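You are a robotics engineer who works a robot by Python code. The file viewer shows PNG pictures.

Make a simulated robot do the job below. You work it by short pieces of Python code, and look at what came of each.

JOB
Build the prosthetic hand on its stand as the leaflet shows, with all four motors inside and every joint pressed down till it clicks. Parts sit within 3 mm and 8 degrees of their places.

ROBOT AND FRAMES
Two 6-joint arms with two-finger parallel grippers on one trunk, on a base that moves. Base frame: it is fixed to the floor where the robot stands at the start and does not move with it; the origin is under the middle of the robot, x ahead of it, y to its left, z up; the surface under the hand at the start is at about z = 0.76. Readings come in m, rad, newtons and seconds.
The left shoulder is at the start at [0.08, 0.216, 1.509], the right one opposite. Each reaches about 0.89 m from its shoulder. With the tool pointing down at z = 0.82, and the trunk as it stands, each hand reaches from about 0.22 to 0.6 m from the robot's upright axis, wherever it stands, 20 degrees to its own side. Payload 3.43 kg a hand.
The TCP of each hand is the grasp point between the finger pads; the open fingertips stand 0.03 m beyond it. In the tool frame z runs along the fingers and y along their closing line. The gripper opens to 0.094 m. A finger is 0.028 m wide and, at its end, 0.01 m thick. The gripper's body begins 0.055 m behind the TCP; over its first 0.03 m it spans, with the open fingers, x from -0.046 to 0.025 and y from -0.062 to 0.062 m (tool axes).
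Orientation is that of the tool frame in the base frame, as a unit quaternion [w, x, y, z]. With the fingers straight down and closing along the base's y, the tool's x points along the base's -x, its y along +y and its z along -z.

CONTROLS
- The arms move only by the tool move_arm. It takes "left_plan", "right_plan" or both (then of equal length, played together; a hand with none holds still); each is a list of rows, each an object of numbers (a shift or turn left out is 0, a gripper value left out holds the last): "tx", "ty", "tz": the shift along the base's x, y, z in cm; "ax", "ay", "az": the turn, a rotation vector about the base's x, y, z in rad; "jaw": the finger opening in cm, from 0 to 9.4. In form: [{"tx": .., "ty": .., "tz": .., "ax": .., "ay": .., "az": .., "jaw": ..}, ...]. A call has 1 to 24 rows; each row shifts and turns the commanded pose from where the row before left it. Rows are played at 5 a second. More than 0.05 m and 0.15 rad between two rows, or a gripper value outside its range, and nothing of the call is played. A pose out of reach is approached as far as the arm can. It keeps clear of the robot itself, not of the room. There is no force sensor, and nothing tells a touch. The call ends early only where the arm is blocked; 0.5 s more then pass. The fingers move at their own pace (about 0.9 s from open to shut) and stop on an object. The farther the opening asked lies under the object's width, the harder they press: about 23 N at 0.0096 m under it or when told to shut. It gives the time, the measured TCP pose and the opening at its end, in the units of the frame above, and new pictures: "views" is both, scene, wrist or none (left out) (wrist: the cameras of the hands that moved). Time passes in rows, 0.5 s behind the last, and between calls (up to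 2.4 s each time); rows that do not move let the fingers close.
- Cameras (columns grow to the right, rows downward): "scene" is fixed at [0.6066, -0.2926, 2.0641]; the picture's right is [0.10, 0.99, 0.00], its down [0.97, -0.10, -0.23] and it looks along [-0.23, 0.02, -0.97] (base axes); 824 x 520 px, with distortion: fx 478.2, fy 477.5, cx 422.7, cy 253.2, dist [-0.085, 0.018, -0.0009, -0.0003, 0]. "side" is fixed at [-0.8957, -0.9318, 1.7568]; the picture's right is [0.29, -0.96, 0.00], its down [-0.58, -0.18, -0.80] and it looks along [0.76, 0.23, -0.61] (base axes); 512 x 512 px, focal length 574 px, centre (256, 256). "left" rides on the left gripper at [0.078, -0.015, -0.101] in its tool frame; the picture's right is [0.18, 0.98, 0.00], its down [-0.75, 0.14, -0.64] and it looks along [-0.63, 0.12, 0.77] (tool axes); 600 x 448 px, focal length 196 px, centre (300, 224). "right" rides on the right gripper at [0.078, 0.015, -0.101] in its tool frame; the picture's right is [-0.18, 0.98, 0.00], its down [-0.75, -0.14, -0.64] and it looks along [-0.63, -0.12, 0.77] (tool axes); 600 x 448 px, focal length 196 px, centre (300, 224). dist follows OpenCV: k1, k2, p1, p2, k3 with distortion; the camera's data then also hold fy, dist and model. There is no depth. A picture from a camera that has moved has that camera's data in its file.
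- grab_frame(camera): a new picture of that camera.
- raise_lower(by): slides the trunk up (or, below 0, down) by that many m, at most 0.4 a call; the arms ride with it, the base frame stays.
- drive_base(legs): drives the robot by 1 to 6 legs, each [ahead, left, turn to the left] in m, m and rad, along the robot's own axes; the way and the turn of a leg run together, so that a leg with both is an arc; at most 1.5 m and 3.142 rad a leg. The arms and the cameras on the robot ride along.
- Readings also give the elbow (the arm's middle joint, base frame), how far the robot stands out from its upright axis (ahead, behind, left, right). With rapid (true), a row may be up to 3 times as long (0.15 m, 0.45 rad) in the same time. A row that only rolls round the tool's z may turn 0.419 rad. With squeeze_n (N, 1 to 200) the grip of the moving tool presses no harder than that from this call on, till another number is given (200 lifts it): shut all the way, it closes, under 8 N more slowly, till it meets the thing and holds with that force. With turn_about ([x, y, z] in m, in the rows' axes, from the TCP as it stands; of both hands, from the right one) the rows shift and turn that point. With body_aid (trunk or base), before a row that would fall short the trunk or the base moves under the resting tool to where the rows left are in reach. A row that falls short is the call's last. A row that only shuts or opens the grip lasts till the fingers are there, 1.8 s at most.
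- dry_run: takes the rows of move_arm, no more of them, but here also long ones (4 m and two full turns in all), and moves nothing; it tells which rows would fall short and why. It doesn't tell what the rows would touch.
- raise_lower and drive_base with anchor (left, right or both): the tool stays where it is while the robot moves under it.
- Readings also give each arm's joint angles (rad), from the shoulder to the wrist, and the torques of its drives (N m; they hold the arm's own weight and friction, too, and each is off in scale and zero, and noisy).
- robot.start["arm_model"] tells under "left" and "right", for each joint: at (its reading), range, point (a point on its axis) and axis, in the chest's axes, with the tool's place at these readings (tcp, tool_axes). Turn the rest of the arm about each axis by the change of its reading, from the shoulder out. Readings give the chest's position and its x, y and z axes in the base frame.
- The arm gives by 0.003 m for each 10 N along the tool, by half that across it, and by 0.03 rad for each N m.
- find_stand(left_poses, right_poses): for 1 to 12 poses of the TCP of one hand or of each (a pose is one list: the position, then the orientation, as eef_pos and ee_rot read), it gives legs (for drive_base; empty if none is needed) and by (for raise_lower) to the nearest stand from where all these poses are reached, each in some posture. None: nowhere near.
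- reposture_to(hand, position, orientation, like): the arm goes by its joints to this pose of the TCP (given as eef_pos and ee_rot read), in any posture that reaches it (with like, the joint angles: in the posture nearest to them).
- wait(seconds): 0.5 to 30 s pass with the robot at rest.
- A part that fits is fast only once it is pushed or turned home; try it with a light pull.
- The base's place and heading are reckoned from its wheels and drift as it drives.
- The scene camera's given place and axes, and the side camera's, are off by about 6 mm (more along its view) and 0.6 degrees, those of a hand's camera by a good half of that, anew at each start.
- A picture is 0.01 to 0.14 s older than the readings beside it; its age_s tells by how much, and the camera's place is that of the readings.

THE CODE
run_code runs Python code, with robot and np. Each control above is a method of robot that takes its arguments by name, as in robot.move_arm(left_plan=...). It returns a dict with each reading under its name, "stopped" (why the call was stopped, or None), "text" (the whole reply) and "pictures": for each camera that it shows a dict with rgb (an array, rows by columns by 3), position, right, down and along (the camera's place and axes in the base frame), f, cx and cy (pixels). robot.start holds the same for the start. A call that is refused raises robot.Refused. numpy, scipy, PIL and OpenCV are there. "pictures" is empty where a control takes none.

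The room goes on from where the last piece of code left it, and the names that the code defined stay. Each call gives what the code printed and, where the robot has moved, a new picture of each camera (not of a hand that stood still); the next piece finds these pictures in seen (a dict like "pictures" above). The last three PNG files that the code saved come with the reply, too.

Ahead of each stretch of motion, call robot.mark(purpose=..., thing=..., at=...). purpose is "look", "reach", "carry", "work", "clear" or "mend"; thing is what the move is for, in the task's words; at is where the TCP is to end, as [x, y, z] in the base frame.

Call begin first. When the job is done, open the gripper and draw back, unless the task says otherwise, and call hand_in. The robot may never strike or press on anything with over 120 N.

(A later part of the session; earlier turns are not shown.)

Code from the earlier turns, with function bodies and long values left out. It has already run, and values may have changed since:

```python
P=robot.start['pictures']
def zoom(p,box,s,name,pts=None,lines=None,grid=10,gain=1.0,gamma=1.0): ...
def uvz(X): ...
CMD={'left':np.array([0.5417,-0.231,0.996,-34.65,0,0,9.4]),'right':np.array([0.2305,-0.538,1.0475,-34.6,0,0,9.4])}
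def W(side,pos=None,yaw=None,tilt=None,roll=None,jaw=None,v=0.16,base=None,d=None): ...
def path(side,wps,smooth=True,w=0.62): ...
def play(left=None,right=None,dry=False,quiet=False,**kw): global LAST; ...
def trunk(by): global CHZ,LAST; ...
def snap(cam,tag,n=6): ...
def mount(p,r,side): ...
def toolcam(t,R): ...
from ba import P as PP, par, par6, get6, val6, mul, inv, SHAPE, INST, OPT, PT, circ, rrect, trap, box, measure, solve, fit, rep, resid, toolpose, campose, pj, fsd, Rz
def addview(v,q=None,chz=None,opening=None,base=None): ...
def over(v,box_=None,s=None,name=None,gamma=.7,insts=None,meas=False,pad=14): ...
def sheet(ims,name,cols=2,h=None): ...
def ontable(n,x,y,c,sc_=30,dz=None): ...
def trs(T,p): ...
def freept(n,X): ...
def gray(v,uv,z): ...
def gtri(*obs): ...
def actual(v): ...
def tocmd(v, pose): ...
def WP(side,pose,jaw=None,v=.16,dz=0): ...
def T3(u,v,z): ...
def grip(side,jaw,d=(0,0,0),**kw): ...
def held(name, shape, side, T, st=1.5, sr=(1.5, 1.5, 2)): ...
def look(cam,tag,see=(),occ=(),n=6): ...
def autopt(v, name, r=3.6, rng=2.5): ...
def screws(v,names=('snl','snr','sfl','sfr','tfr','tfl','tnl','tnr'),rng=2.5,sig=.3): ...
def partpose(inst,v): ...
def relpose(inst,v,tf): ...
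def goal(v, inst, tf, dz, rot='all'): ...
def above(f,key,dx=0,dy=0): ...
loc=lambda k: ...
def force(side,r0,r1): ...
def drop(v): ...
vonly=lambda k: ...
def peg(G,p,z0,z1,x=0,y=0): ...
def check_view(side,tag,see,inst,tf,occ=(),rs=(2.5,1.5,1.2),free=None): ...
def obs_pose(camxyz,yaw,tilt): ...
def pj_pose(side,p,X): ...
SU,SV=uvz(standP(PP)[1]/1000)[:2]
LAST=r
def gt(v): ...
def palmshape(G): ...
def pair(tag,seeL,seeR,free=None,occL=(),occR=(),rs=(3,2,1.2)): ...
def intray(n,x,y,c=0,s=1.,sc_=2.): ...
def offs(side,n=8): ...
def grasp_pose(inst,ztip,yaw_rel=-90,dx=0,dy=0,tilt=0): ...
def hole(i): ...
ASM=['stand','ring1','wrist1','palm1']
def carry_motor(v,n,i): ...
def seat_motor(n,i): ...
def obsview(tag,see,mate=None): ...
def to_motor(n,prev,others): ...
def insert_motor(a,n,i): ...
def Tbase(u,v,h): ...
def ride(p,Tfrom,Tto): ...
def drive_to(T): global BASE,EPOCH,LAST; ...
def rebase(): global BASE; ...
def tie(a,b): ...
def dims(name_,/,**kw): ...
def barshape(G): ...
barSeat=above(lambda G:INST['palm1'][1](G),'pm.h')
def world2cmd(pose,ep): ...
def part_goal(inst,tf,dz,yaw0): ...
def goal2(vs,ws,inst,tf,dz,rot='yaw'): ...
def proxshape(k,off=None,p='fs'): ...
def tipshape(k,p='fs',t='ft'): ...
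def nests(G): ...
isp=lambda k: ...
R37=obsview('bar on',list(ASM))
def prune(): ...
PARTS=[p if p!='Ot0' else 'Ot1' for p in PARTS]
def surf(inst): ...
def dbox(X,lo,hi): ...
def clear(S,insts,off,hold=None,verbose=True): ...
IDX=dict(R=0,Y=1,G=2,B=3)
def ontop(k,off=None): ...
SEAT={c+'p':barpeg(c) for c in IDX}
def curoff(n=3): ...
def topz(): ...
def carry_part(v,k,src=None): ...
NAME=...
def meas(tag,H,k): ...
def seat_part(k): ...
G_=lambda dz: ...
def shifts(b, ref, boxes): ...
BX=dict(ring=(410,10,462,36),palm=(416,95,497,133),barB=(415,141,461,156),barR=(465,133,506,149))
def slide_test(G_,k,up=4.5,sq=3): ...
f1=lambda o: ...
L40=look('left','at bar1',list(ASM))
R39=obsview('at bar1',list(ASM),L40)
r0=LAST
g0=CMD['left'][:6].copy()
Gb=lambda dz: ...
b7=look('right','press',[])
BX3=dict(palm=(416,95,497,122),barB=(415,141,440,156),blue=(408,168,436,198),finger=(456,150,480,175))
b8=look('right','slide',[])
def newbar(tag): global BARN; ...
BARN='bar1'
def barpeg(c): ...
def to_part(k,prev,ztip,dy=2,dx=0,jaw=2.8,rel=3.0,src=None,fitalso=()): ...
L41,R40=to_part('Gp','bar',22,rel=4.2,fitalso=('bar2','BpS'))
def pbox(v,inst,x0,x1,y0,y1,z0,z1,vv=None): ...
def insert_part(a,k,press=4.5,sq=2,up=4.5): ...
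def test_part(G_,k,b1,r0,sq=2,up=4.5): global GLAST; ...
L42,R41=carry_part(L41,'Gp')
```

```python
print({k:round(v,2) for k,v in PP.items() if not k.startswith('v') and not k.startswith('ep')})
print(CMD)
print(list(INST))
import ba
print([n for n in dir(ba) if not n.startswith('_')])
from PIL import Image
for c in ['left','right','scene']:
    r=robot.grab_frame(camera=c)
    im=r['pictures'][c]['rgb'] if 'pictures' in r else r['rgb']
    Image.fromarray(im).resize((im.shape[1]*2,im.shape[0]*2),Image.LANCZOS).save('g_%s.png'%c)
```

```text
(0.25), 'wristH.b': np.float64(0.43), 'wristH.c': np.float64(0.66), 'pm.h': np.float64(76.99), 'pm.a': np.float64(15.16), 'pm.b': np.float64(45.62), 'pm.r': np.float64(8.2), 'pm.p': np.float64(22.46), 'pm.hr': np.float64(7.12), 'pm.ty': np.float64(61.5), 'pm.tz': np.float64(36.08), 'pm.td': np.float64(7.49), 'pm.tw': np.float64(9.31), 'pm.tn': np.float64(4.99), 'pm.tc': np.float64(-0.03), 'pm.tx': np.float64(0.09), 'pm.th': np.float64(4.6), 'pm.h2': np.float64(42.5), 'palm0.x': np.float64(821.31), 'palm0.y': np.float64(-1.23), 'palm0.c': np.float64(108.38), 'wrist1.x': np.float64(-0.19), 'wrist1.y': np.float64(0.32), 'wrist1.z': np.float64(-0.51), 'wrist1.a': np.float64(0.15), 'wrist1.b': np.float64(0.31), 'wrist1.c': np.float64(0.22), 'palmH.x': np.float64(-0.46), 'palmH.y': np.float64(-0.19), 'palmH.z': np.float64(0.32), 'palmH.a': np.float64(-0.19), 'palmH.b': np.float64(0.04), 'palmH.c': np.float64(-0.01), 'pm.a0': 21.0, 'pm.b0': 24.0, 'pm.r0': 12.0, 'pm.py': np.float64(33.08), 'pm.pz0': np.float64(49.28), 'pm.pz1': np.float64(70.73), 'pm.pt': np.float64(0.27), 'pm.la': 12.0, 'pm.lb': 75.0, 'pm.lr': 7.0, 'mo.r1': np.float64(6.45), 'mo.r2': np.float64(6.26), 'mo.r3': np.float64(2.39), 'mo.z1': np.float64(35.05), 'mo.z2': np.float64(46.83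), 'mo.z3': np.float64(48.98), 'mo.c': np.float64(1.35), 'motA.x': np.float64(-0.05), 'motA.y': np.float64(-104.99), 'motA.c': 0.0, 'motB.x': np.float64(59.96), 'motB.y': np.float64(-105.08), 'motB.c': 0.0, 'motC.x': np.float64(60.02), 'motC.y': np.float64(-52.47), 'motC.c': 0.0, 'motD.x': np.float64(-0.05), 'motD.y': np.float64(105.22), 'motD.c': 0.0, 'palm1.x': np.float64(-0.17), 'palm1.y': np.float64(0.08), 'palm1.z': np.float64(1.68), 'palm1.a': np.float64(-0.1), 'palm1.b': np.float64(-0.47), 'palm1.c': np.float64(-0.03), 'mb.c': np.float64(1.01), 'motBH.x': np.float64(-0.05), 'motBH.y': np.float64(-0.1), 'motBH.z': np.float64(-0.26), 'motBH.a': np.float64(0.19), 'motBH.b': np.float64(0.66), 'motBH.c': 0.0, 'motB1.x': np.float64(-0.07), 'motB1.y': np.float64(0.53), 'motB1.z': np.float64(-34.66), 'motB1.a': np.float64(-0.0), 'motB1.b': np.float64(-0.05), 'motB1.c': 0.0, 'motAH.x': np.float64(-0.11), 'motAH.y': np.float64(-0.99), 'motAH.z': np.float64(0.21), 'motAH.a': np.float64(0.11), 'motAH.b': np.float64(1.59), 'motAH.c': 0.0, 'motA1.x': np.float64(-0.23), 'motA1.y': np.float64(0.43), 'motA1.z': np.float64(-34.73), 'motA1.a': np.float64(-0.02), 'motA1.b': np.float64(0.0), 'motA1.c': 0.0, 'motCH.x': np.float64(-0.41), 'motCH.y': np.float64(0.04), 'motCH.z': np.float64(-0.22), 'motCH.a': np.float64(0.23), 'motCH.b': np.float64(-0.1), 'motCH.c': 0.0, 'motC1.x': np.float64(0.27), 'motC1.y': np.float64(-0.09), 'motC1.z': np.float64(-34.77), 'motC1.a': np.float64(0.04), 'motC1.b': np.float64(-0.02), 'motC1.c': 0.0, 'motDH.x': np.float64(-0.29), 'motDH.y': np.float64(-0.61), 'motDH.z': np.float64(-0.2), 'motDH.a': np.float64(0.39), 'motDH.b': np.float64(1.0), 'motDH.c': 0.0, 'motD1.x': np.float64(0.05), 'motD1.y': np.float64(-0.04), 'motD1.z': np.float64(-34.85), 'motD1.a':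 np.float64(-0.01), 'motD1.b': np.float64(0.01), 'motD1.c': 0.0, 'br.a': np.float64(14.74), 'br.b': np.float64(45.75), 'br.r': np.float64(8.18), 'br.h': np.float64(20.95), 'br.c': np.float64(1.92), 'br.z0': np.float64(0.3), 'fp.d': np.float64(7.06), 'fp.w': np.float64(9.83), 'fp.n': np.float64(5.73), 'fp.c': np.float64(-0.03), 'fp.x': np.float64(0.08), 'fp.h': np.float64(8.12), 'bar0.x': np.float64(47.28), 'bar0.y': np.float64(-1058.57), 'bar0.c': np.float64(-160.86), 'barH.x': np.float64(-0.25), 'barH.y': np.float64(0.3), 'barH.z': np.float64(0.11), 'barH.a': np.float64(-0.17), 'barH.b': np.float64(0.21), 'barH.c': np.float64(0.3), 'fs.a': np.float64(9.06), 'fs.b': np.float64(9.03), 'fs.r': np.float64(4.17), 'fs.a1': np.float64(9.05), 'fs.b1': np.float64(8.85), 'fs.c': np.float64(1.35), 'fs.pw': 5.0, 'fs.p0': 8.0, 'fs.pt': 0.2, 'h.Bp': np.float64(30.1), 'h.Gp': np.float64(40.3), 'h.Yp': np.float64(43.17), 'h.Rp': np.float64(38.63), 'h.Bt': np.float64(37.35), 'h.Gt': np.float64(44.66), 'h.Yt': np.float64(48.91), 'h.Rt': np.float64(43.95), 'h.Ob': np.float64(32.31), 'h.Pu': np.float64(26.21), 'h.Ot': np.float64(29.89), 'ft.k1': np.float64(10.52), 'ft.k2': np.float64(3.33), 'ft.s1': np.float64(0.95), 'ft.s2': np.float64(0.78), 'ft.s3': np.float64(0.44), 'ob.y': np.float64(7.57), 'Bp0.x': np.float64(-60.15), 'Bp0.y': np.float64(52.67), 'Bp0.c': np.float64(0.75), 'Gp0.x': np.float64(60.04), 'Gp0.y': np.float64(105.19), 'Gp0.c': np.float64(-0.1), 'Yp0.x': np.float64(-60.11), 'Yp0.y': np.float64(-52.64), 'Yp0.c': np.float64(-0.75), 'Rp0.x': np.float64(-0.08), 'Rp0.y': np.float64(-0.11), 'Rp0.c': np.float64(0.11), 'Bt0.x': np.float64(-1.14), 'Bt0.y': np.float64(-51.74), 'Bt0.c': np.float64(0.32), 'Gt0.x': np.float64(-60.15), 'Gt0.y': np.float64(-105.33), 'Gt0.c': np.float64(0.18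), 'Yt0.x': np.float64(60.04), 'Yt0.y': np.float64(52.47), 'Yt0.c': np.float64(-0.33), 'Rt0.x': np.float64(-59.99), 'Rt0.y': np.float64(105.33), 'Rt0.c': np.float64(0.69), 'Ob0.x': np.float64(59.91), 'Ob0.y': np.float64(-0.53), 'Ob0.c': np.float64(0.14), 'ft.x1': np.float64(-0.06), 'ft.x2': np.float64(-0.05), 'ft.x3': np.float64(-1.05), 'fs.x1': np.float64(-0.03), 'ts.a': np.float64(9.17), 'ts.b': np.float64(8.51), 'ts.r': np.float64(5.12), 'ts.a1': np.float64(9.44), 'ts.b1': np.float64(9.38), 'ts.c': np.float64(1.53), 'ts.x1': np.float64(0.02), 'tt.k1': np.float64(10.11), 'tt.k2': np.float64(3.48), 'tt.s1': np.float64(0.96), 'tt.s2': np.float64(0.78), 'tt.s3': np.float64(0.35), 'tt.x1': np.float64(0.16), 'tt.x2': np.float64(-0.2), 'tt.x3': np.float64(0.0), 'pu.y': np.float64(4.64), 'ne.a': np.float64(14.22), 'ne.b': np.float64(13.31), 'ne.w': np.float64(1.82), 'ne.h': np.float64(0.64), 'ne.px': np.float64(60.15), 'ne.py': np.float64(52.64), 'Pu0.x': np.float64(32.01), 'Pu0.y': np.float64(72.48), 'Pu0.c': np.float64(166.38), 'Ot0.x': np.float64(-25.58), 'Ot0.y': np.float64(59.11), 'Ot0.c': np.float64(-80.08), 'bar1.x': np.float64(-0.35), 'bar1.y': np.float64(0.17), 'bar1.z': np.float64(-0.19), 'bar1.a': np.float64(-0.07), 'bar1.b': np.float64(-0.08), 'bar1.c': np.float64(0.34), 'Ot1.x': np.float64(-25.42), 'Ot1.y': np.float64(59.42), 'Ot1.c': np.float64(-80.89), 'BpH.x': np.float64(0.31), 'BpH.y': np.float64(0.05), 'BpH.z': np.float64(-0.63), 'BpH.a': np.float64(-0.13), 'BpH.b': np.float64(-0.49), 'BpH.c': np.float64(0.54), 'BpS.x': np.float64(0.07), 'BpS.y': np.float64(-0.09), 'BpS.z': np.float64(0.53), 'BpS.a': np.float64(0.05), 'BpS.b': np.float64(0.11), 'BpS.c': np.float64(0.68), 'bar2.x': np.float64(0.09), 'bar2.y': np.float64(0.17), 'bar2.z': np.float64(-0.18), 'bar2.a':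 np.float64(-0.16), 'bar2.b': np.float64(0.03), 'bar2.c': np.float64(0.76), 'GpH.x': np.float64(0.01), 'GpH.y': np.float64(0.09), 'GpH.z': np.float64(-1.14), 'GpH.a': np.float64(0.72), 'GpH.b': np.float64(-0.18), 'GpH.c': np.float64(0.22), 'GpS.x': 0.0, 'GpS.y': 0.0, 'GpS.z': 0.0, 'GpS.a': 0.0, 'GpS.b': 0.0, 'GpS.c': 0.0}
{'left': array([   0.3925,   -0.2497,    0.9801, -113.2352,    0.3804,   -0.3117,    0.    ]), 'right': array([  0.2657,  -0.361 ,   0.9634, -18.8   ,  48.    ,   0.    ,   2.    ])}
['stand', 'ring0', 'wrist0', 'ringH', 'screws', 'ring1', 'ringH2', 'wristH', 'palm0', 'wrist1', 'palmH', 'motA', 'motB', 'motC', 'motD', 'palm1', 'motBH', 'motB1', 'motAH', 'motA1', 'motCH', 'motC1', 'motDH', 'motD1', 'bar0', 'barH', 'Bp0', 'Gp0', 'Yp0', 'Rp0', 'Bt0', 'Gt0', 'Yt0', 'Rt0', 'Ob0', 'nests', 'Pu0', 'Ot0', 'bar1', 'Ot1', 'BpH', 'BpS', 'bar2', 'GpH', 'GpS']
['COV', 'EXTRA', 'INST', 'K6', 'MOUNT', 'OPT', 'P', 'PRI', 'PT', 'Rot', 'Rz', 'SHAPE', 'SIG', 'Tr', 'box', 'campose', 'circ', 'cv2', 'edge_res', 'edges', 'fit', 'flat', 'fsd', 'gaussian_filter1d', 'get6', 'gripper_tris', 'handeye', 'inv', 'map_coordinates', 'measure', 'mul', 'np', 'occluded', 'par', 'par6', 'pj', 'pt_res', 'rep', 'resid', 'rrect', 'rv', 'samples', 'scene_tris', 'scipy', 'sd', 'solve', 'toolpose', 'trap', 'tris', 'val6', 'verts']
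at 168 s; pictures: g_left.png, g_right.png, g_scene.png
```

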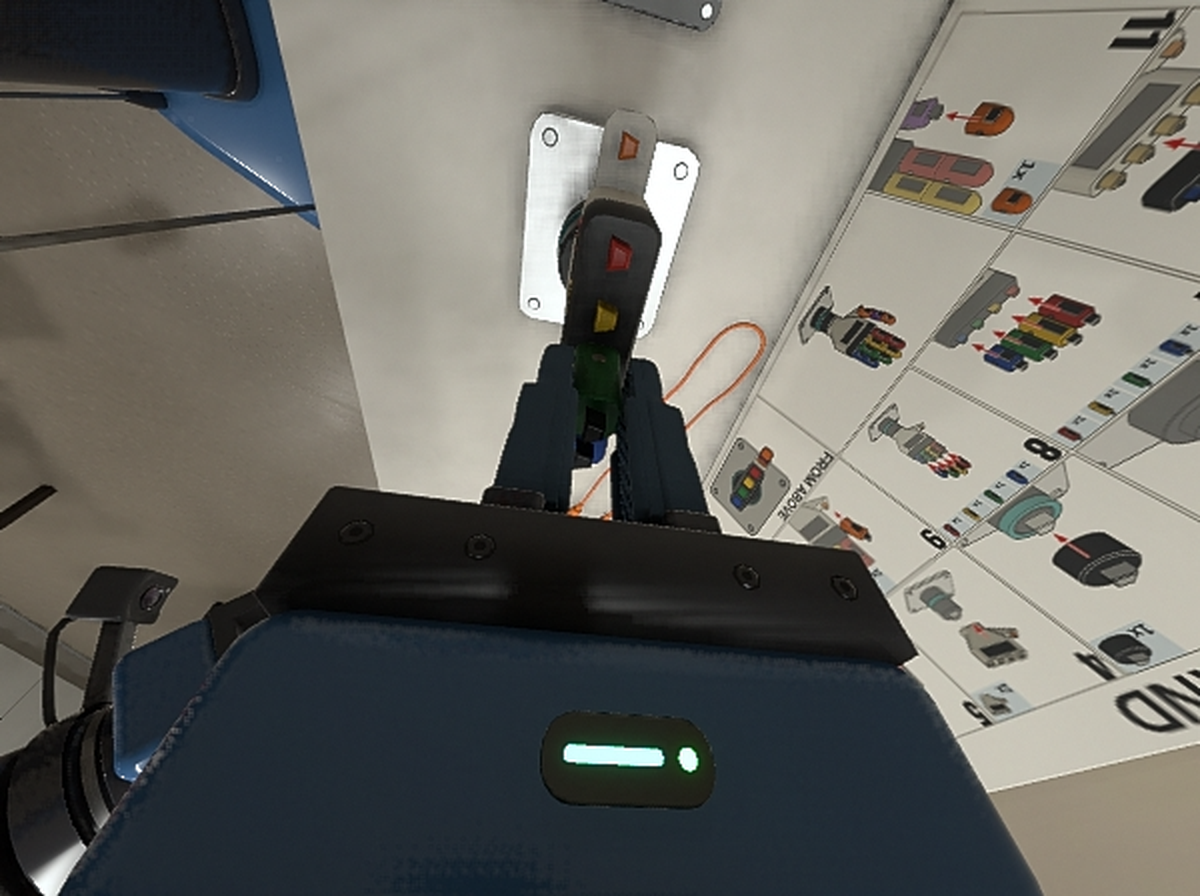

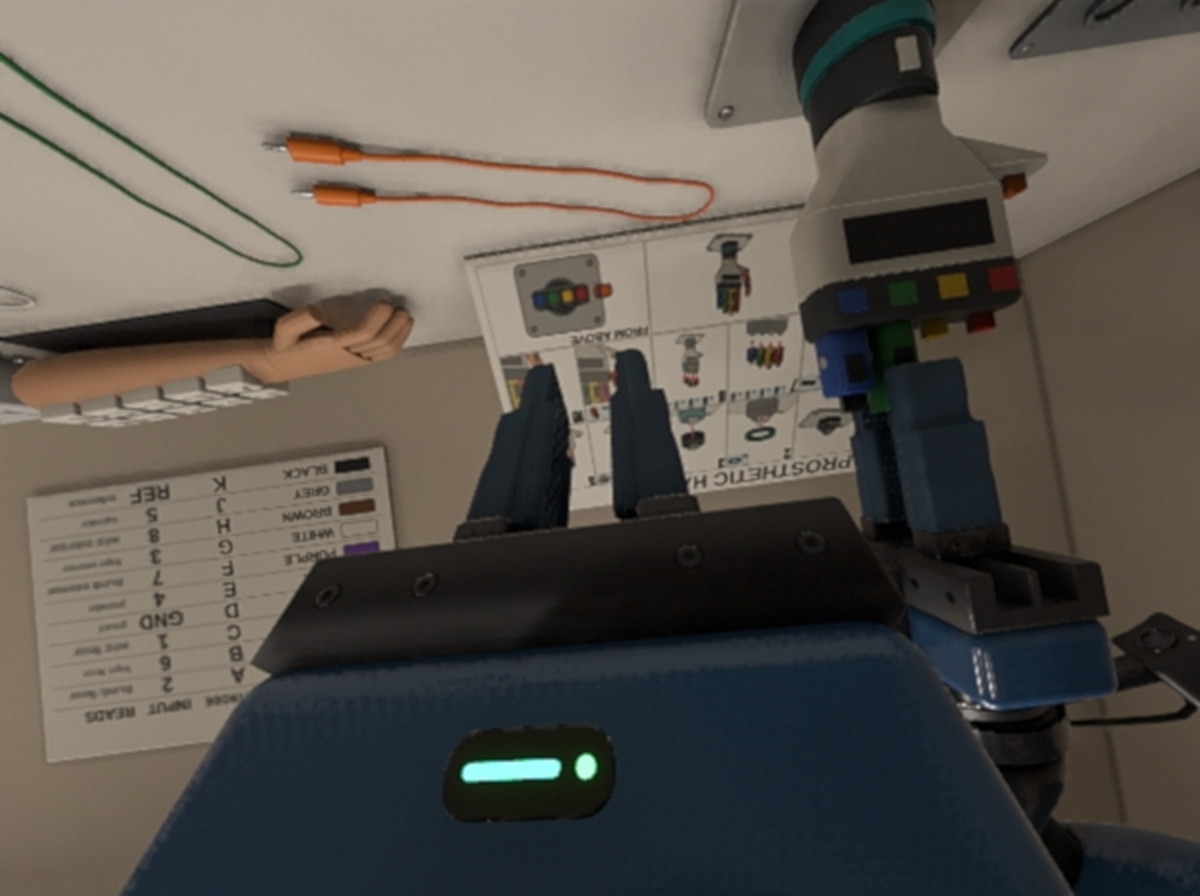

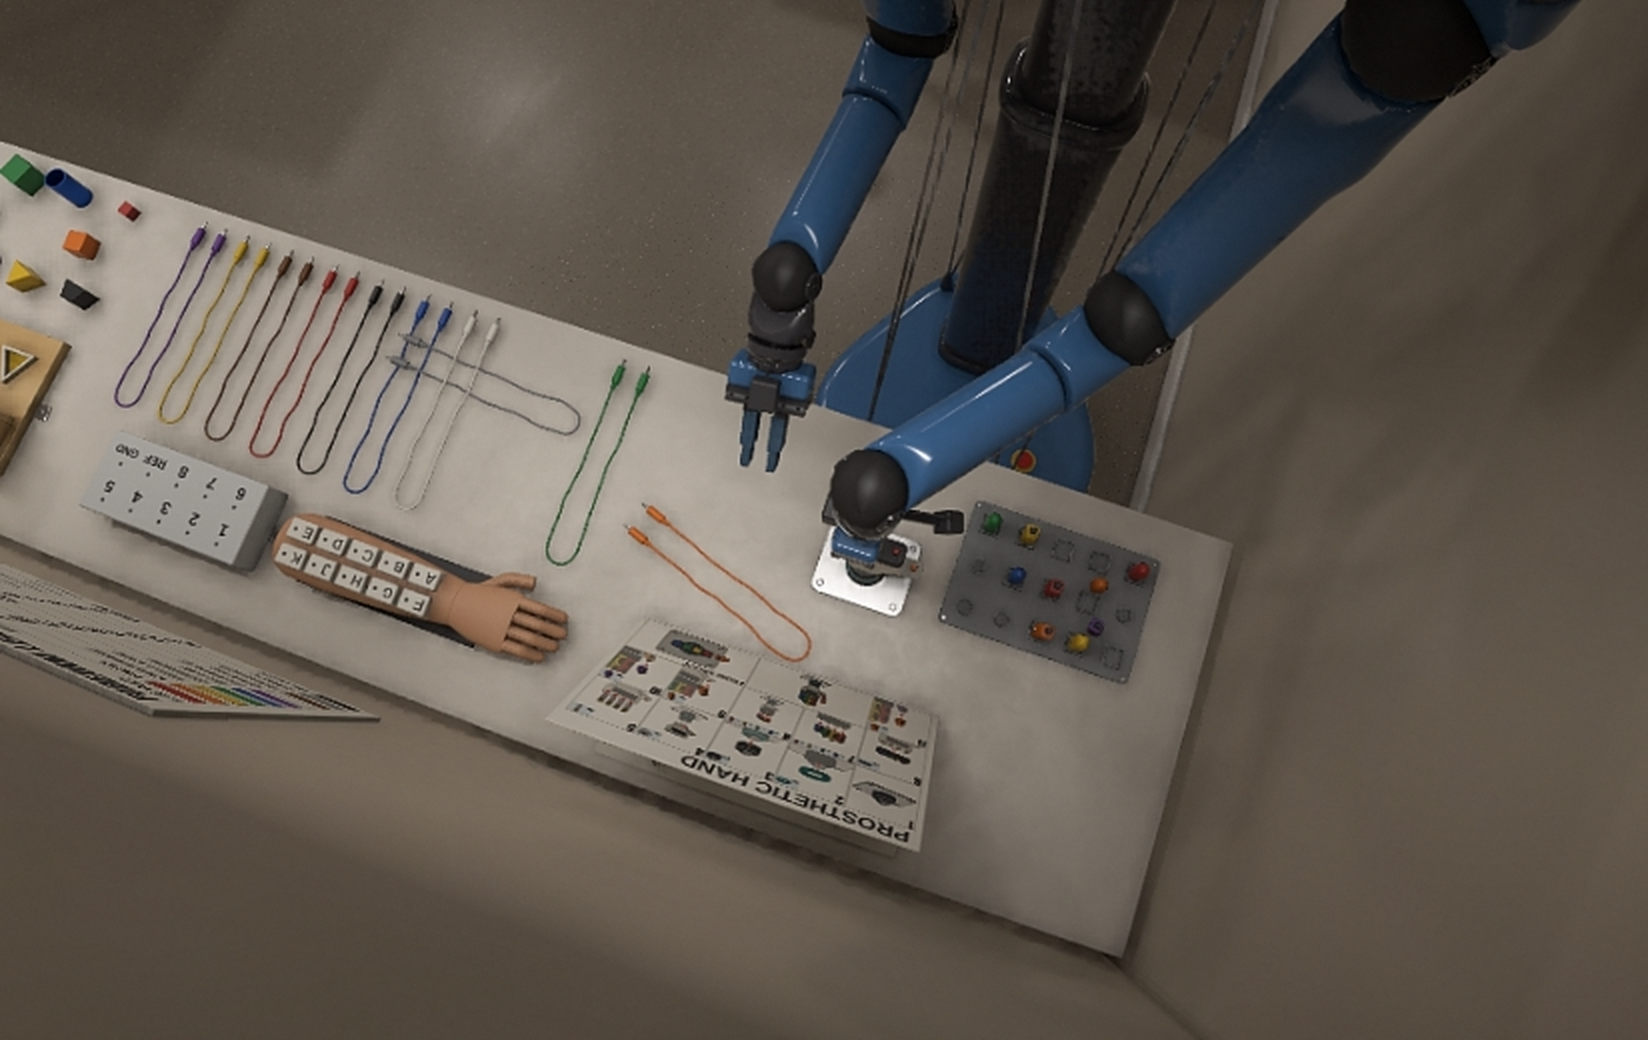

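```python
off=curoff(); print((off[:3]*1000).round(1),off[3:].round(2))
for src,zt,dy,jaw in (('Rp0',21,2,2.8),('Yp0',22,0,2.8),('Bt0',18,2,2.8),('Gt0',22,2,2.8),('Yt0',29,0,2.5),('Rt0',22,0,2.8)):
    g=grasp_pose(src,zt,dy=dy)+off
    S=np.array([np.r_[g[:3]+[0,0,.055],g[3:],jaw],np.r_[g,jaw]])
    print(src,g.round(4),end=' '); clear(S,PARTS,off)
```

```text
[ 2.7 -0.5  1.2] [ 0.22  0.06 -0.18]
Rp0 [   0.4538    0.007     0.8162 -114.        0.0581   -0.177 ] Traceback (most recent call last):
  File "code89", line 5, in <module>
    print(src,g.round(4),end=' '); clear(S,PARTS,off)
                                   ~~~~~^^^^^^^^^^^^^
  File "code73", line 16, in clear
    X=surf(i); best=(99,'')
  File "code73", line 4, in surf
    for l in ba.verts(PP,inst,None):
             ~~~~~~~~^^^^^^^^^^^^^^
KeyError: 'Yp0'
at 168 s; pictures: none, as the robot has not moved
```

```python
import sys,types
print(ba.INST is INST, ba.P is P, rep.__globals__ is ba.__dict__, rep.__globals__['INST'] is INST, fit.__globals__ is rep.__globals__)
class _M: pass
m=_M(); m.__dict__=rep.__globals__; ba=m
print(ba.INST is INST, ba.P is P, PP is P)
for src,zt,dy,jaw in (('Rp0',21,2,2.8),('Yp0',22,0,2.8),('Bt0',18,2,2.8),('Gt0',22,2,2.8),('Yt0',29,0,2.5),('Rt0',22,0,2.8)):
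    g=grasp_pose(src,zt,dy=dy)+off
    S=np.array([np.r_[g[:3]+[0,0,.055],g[3:],jaw],np.r_[g,jaw]])
    print(src,g.round(4),end=' '); clear(S,PARTS,off)
```

```text
False False False True True
True False False
Rp0 [   0.4538    0.007     0.8162 -114.        0.0581   -0.177 ] clearance {'Rp0': (4.9, 'finger')}
Yp0 [   0.3766   -0.018     0.8172 -114.8642    0.0581   -0.177 ] clearance {'Yp0': (4.9, 'finger')}
Bt0 [   0.4316   -0.0396    0.8132 -113.7888    0.0581   -0.177 ] clearance {'Yp0': (14.9, 'finger'), 'Bt0': (5.2, 'tip')}
Gt0 [   0.3557   -0.0641    0.8172 -113.9271    0.0581   -0.177 ] clearance {'Gt0': (5.2, 'tip')}
Yt0 [   0.5294    0.0283    0.8242 -114.4442    0.0581   -0.177 ] clearance {'Yt0': (3.8, 'tip'), 'Pu0': (2.4, 'tip')}
Rt0 [   0.4418    0.1259    0.8172 -113.4186    0.0581   -0.177 ] clearance {'Rt0': (5.2, 'tip')}
at 168 s; pictures: none, as the robot has not moved
```

```python
assert PP is ba.P
a,b=to_part('Rp','Gp',21)
over(a,insts=['Rp0'],name='a.png',pad=40)
```

```text
clearance {'Rp0': (4.9, 'finger'), 'BpS': (8.2, 'tip'), 'GpS': (5.7, 'tip')}
119 left at Rp [ 0.21 -0.1  -0.52 -0.02 -0.07 -0.3 ] Yp0 0.51/1 Rp0 0.28/72 Bt0 0.21/9 Yt0 0.24/73 Ob0 0.41/92 Pu0 0.30/105 Ot1 0.54/46
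120 right after Gp [ 0.02 -0.04 -0.05 -0.01 -0.01  0.01] stand 0.32/105 ring1 0.18/74 wrist1 0.34/76 palm1 0.23/143 bar2 0.29/187 BpS 0.29/80 GpS 0.25/45
GpS .x=0.09(0.34) .y=-0.05(0.30) .z=0.30(0.16) .a=-0.04(0.34) .b=0.04(0.37) .c=0.26(1.38)
in tool [-1.3644 -0.1944 49.6712] err [ 1.5  1.9 -1.8]
at 172 s; pictures: scene, left, side, a.png
```

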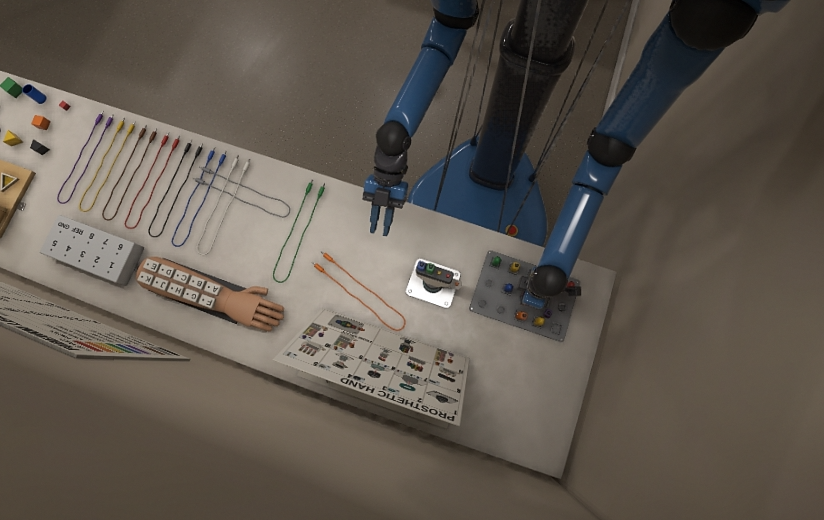

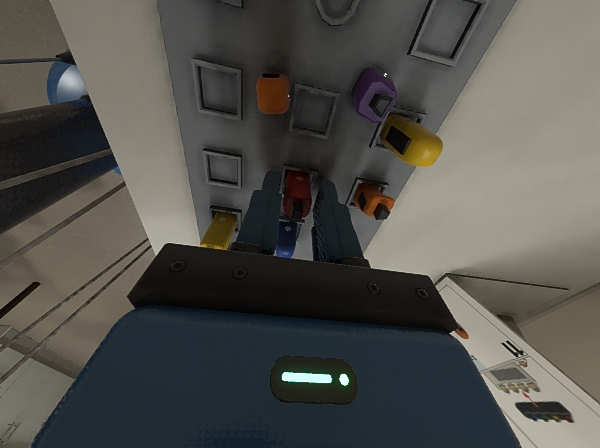

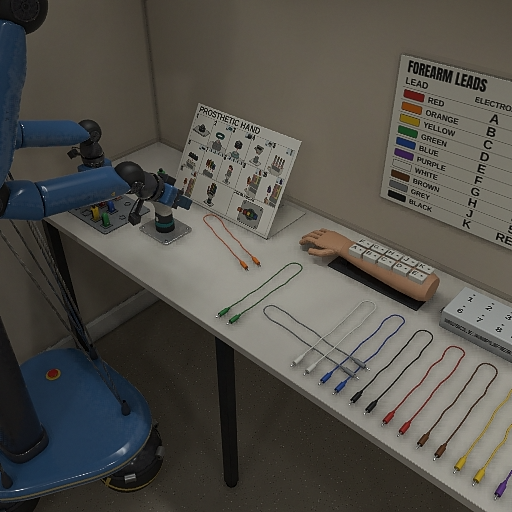

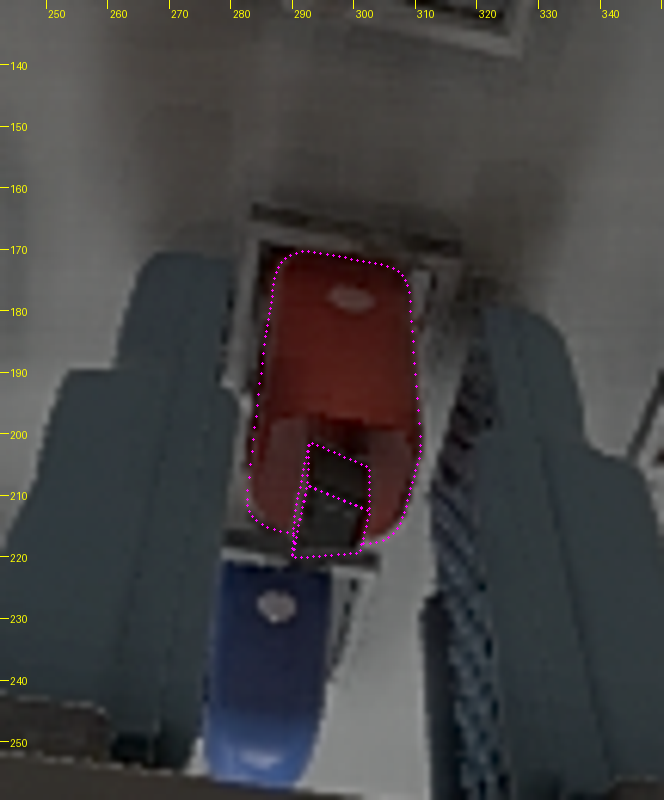

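```python
a2,b2=carry_part(a,'Rp'); y=relpose('RpH',a2,SEAT['Rp'])
sheet([over(a2,(260,90,350,230),5.5,insts=['RpH','bar2']),over(b2,(385,90,535,230),5.5,insts=['RpH','bar2','palm1'],gamma=.55)],'a.png')
```

```text
opening 0.0178
clearance {'bar2': (3.4, 'held')}
121 left Rp over peg [-0.97  0.49 -1.28 -0.06  0.16 -0.02] RpH 0.29/61 stand 0.31/41 ring1 0.22/26 wrist1 0.28/27 palm1 0.37/66 bar2 0.38/59 GpS 0.26/27 pts 0.67
122 right Rp over peg [ 0.04 -0.02 -0.03 -0.02 -0.02  0.02] RpH 0.31/22 stand 0.31/108 ring1 0.20/80 wrist1 0.32/74 palm1 0.24/140 bar2 0.30/154 BpS 0.32/81 GpS 0.25/44 pts 0.88
RpH .x=0.60(0.23) .y=0.06(0.22) .z=0.45(0.28) .a=0.80(0.32) .b=-0.47(0.30) .c=0.32(0.85)
rel RpH pos [-0.65 -0.45 11.05] rot [ 0.76 -0.22  0.27] sd [0.23 0.22 0.19 0.32 0.31 0.85]
at 176 s; pictures: scene, left, side, a.png
```

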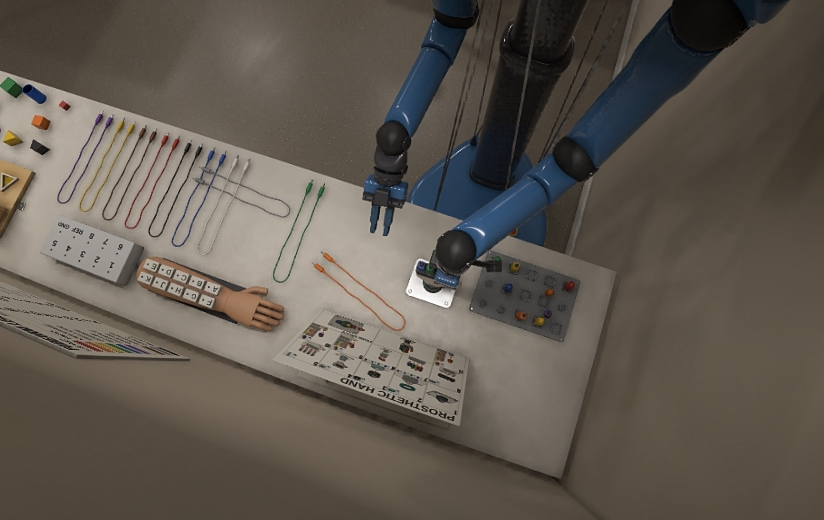

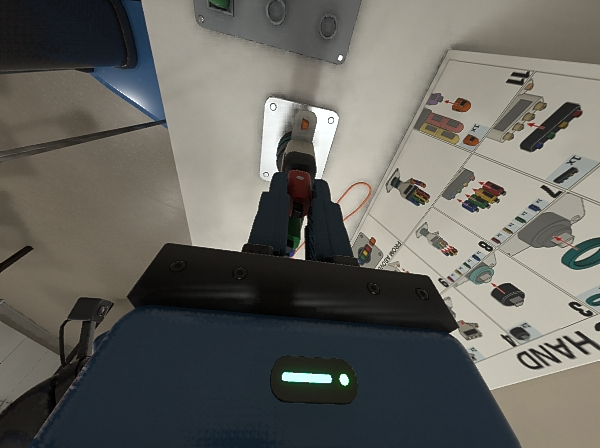

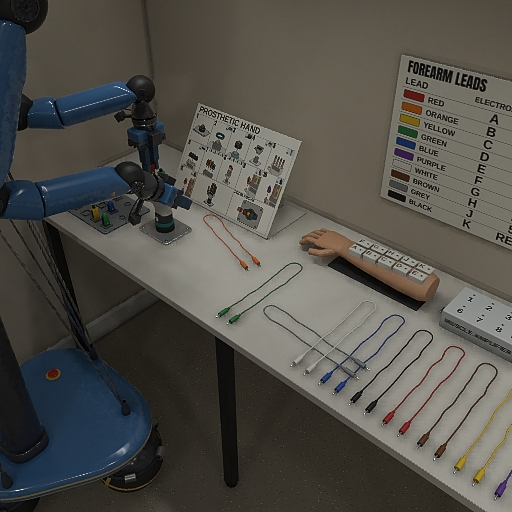

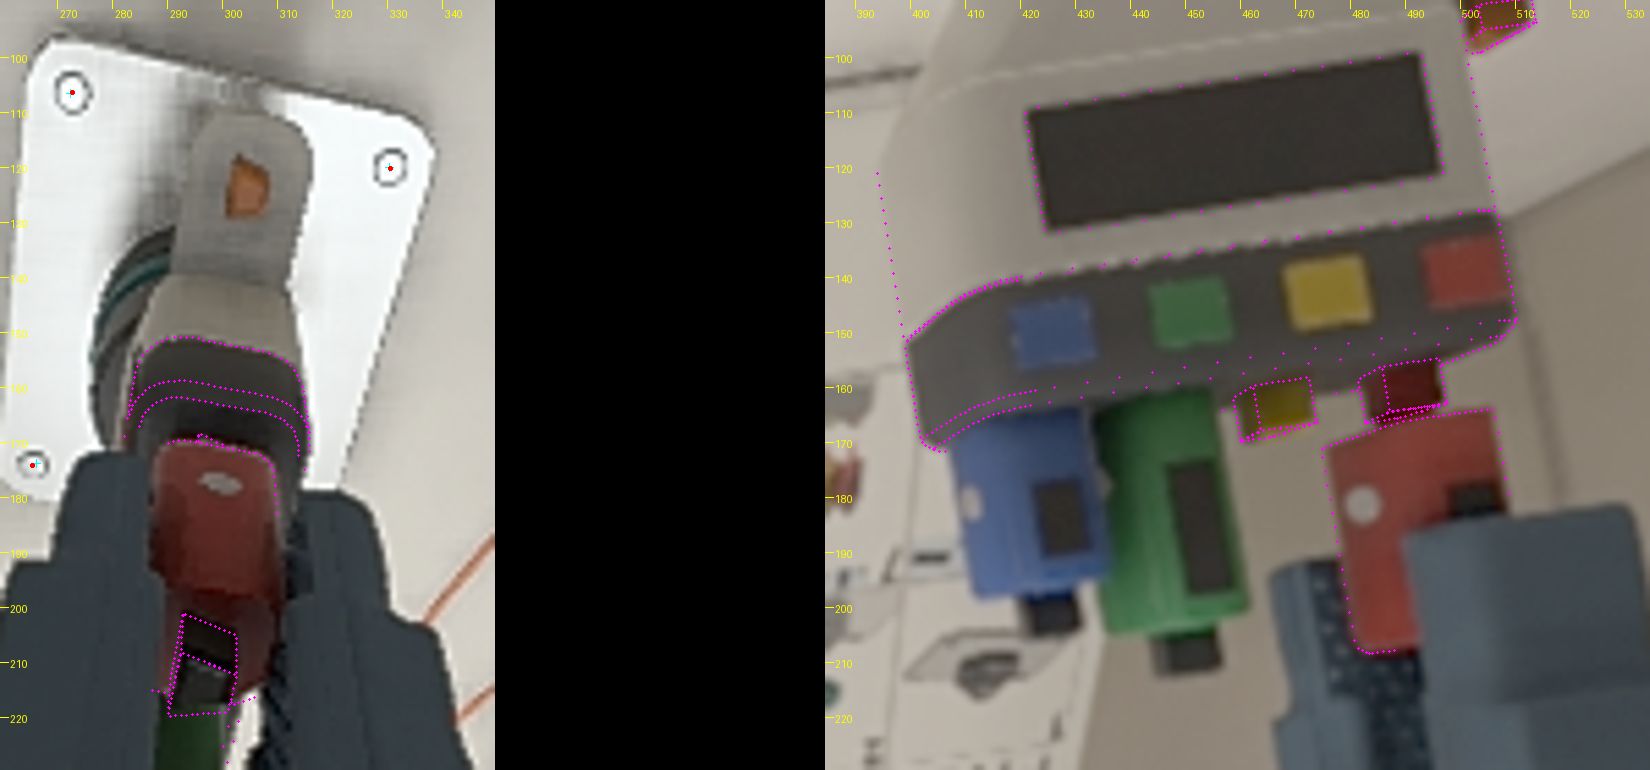

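```python
ok=insert_part(a2,'Rp',press=4.5,sq=2)
```

```text
rel RpH pos [-0.65 -0.45 11.05] rot [ 0.76 -0.22  0.27] sd [0.23 0.22 0.19 0.32 0.31 0.85]
force by hand N [ 0.4  0.8 -0.1] fk-cmd mm [ 0.4 -0.4 -2. ] dtq [-0.23  0.53 -0.64 -0.25 -0.16  0.06]
force by hand N [  1.4  -3.8 -14.1] fk-cmd mm [ 1.2 -1.6  3.8] dtq [-0.89 -3.82 -4.    0.11  0.78  0.07]
123 left pressed [-1.5   0.65 -0.16 -0.02  0.03  0.05] RpH 0.31/59 stand 0.29/48 ring1 0.26/29 wrist1 0.31/25 palm1 0.29/68 bar2 0.34/54 GpS 0.30/3 pts 0.41
124 right pressed [-0.73  0.41  0.27  0.06 -0.03  0.13] RpH 0.32/19 stand 0.31/108 ring1 0.20/80 wrist1 0.35/73 palm1 0.25/144 bar2 0.34/117 BpS 0.35/80 GpS 0.29/44 pts 1.07
rel RpH pos [0.45 0.11 0.31] rot [ 0.78 -0.22  0.26] sd [0.1  0.11 0.2  0.06 0.06 0.08]
opening 0.0191
force by hand N [0.4 2.  3.8] fk-cmd mm [-0.6  0.7 -3.3] dtq [ 0.33  1.44  0.61 -0.33 -0.34  0.05]
==> vs pressed {'palm': (1.8, -0.6), 'bar': (2.0, -0.4), 'part': (2.8, 0.0)} vs rest {'palm': (1.0, -0.2), 'bar': (1.2, 0.0), 'ring': (1.0, -0.6)}
FAST
at 180 s; pictures: scene, left, side, a.png
```

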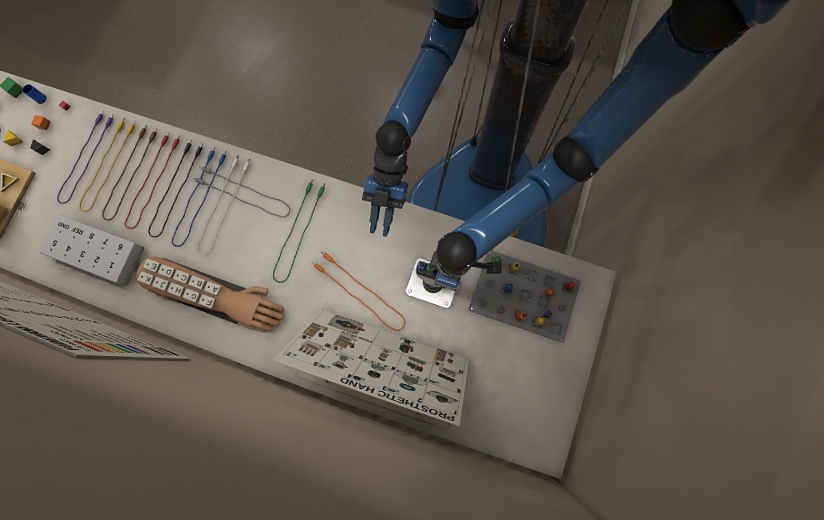

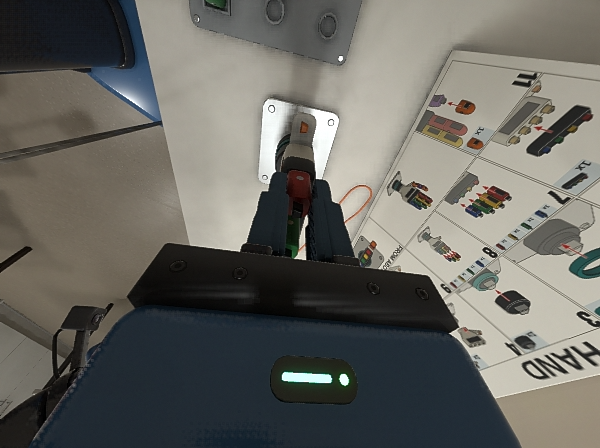

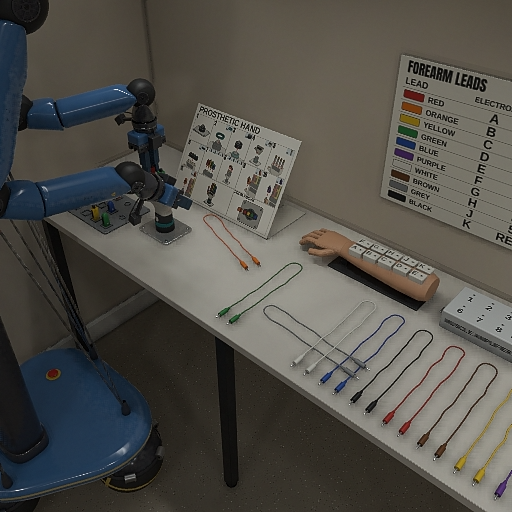

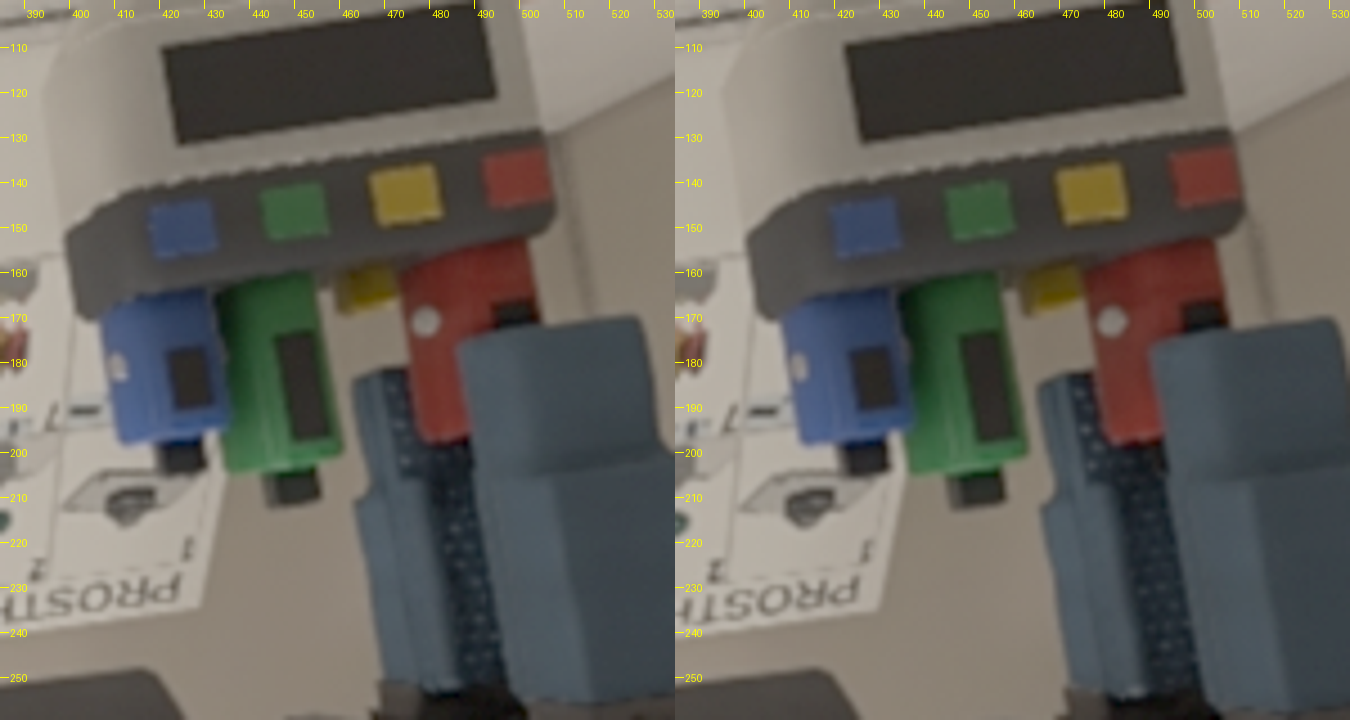

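```python
a,b=to_part('Yp','Rp',24,dy=0)
print(f1(shifts(b,R40,dict(palm=(416,100,470,133),bar=(415,141,461,157),barR=(466,135,505,150),ring=BX['ring']))))
sheet([over(a,(260,130,350,250),6,insts=['Yp0']),zoom(b,(385,90,535,230),5.,None,gamma=.55)],'a.png')
```

```text
clearance {'Yp0': (4.9, 'finger'), 'RpS': (5.6, 'tip')}
127 left at Yp [-0.52  0.11 -0.55  0.07  0.08 -0.12] Yp0 0.30/90 Bt0 0.31/26 Gt0 0.34/7 Yt0 0.31/22 Ob0 0.26/128 Pu0 0.46/11 Ot1 1.22/10
128 right after Rp [-0.1  -0.    0.    0.   -0.02  0.03] stand 0.31/104 ring1 0.18/72 wrist1 0.34/75 palm1 0.23/140 bar2 0.28/118 BpS 0.30/79 GpS 0.26/45 RpS 0.24/61
RpS .x=0.08(0.32) .y=0.12(0.31) .z=0.26(0.14) .a=-0.10(0.35) .b=0.06(0.35) .c=0.09(1.34)
in tool [-0.4862 -0.2058 52.7767] err [ 3.2  1.6 -2.8]
{'palm': (0.0, 0.0), 'bar': (0.0, 0.0), 'barR': (0.0, 0.0), 'ring': (0.0, 0.0)}
at 184 s; pictures: scene, left, side, a.png
```

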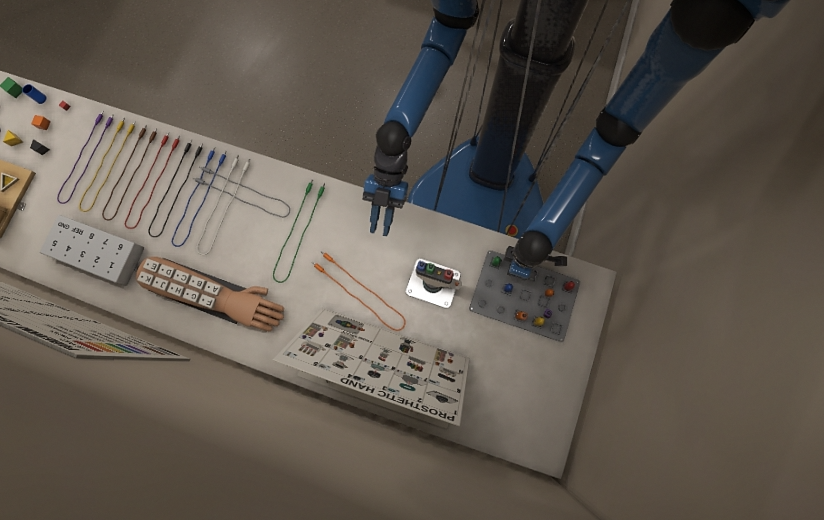

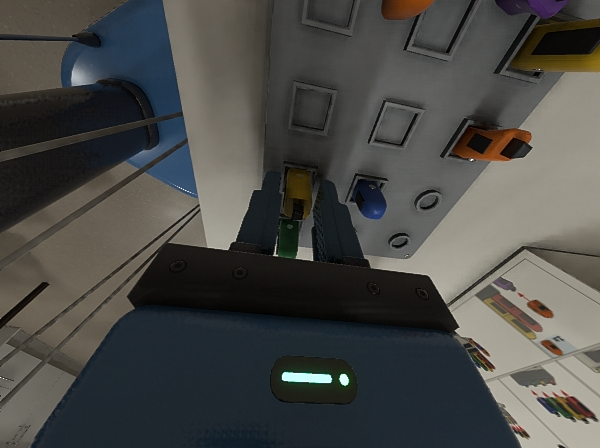

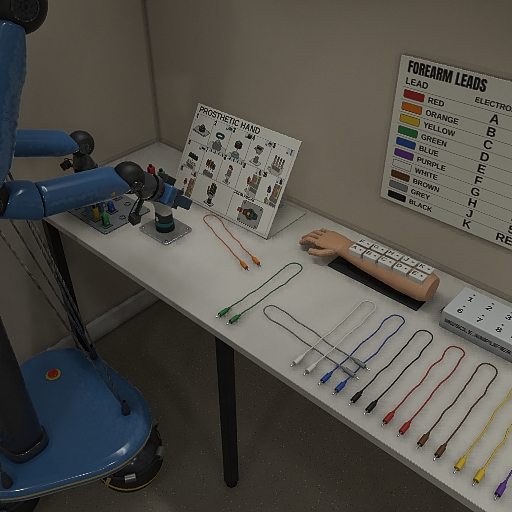

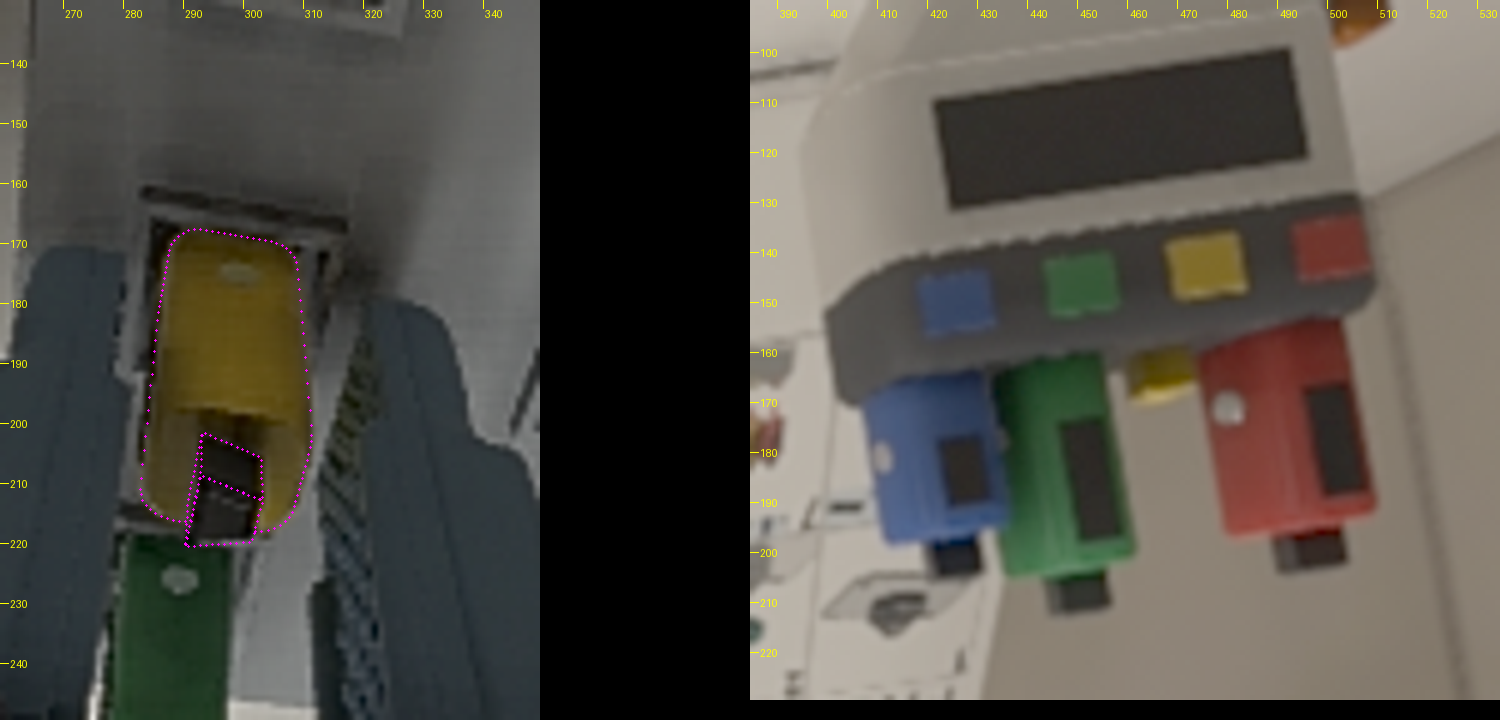

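```python
a2,b2=carry_part(a,'Yp'); y=relpose('YpH',a2,SEAT['Yp'])
sheet([over(a2,(260,90,350,230),5.5,insts=['YpH','bar2','RpS']),over(b2,(385,100,535,240),5.5,insts=['YpH','bar2','RpS','GpS'],gamma=.55)],'a.png')
```

```text
opening 0.0182
clearance {'bar2': (3.4, 'held'), 'GpS': (1.7, 'tip'), 'RpS': (1.2, 'tip')}
Traceback (most recent call last):
  File "code95", line 1, in <module>
    a2,b2=carry_part(a,'Yp'); y=relpose('YpH',a2,SEAT['Yp'])
          ~~~~~~~~~~^^^^^^^^
  File "code74", line 25, in carry_part
    assert clear(S,PARTS+ASM[3:],off,hold=(H,src))>1.5
           ^^^^^^^^^^^^^^^^^^^^^^^^^^^^^^^^^^^^^^^^^^^
AssertionError
at 185 s; pictures: scene, left, side
```

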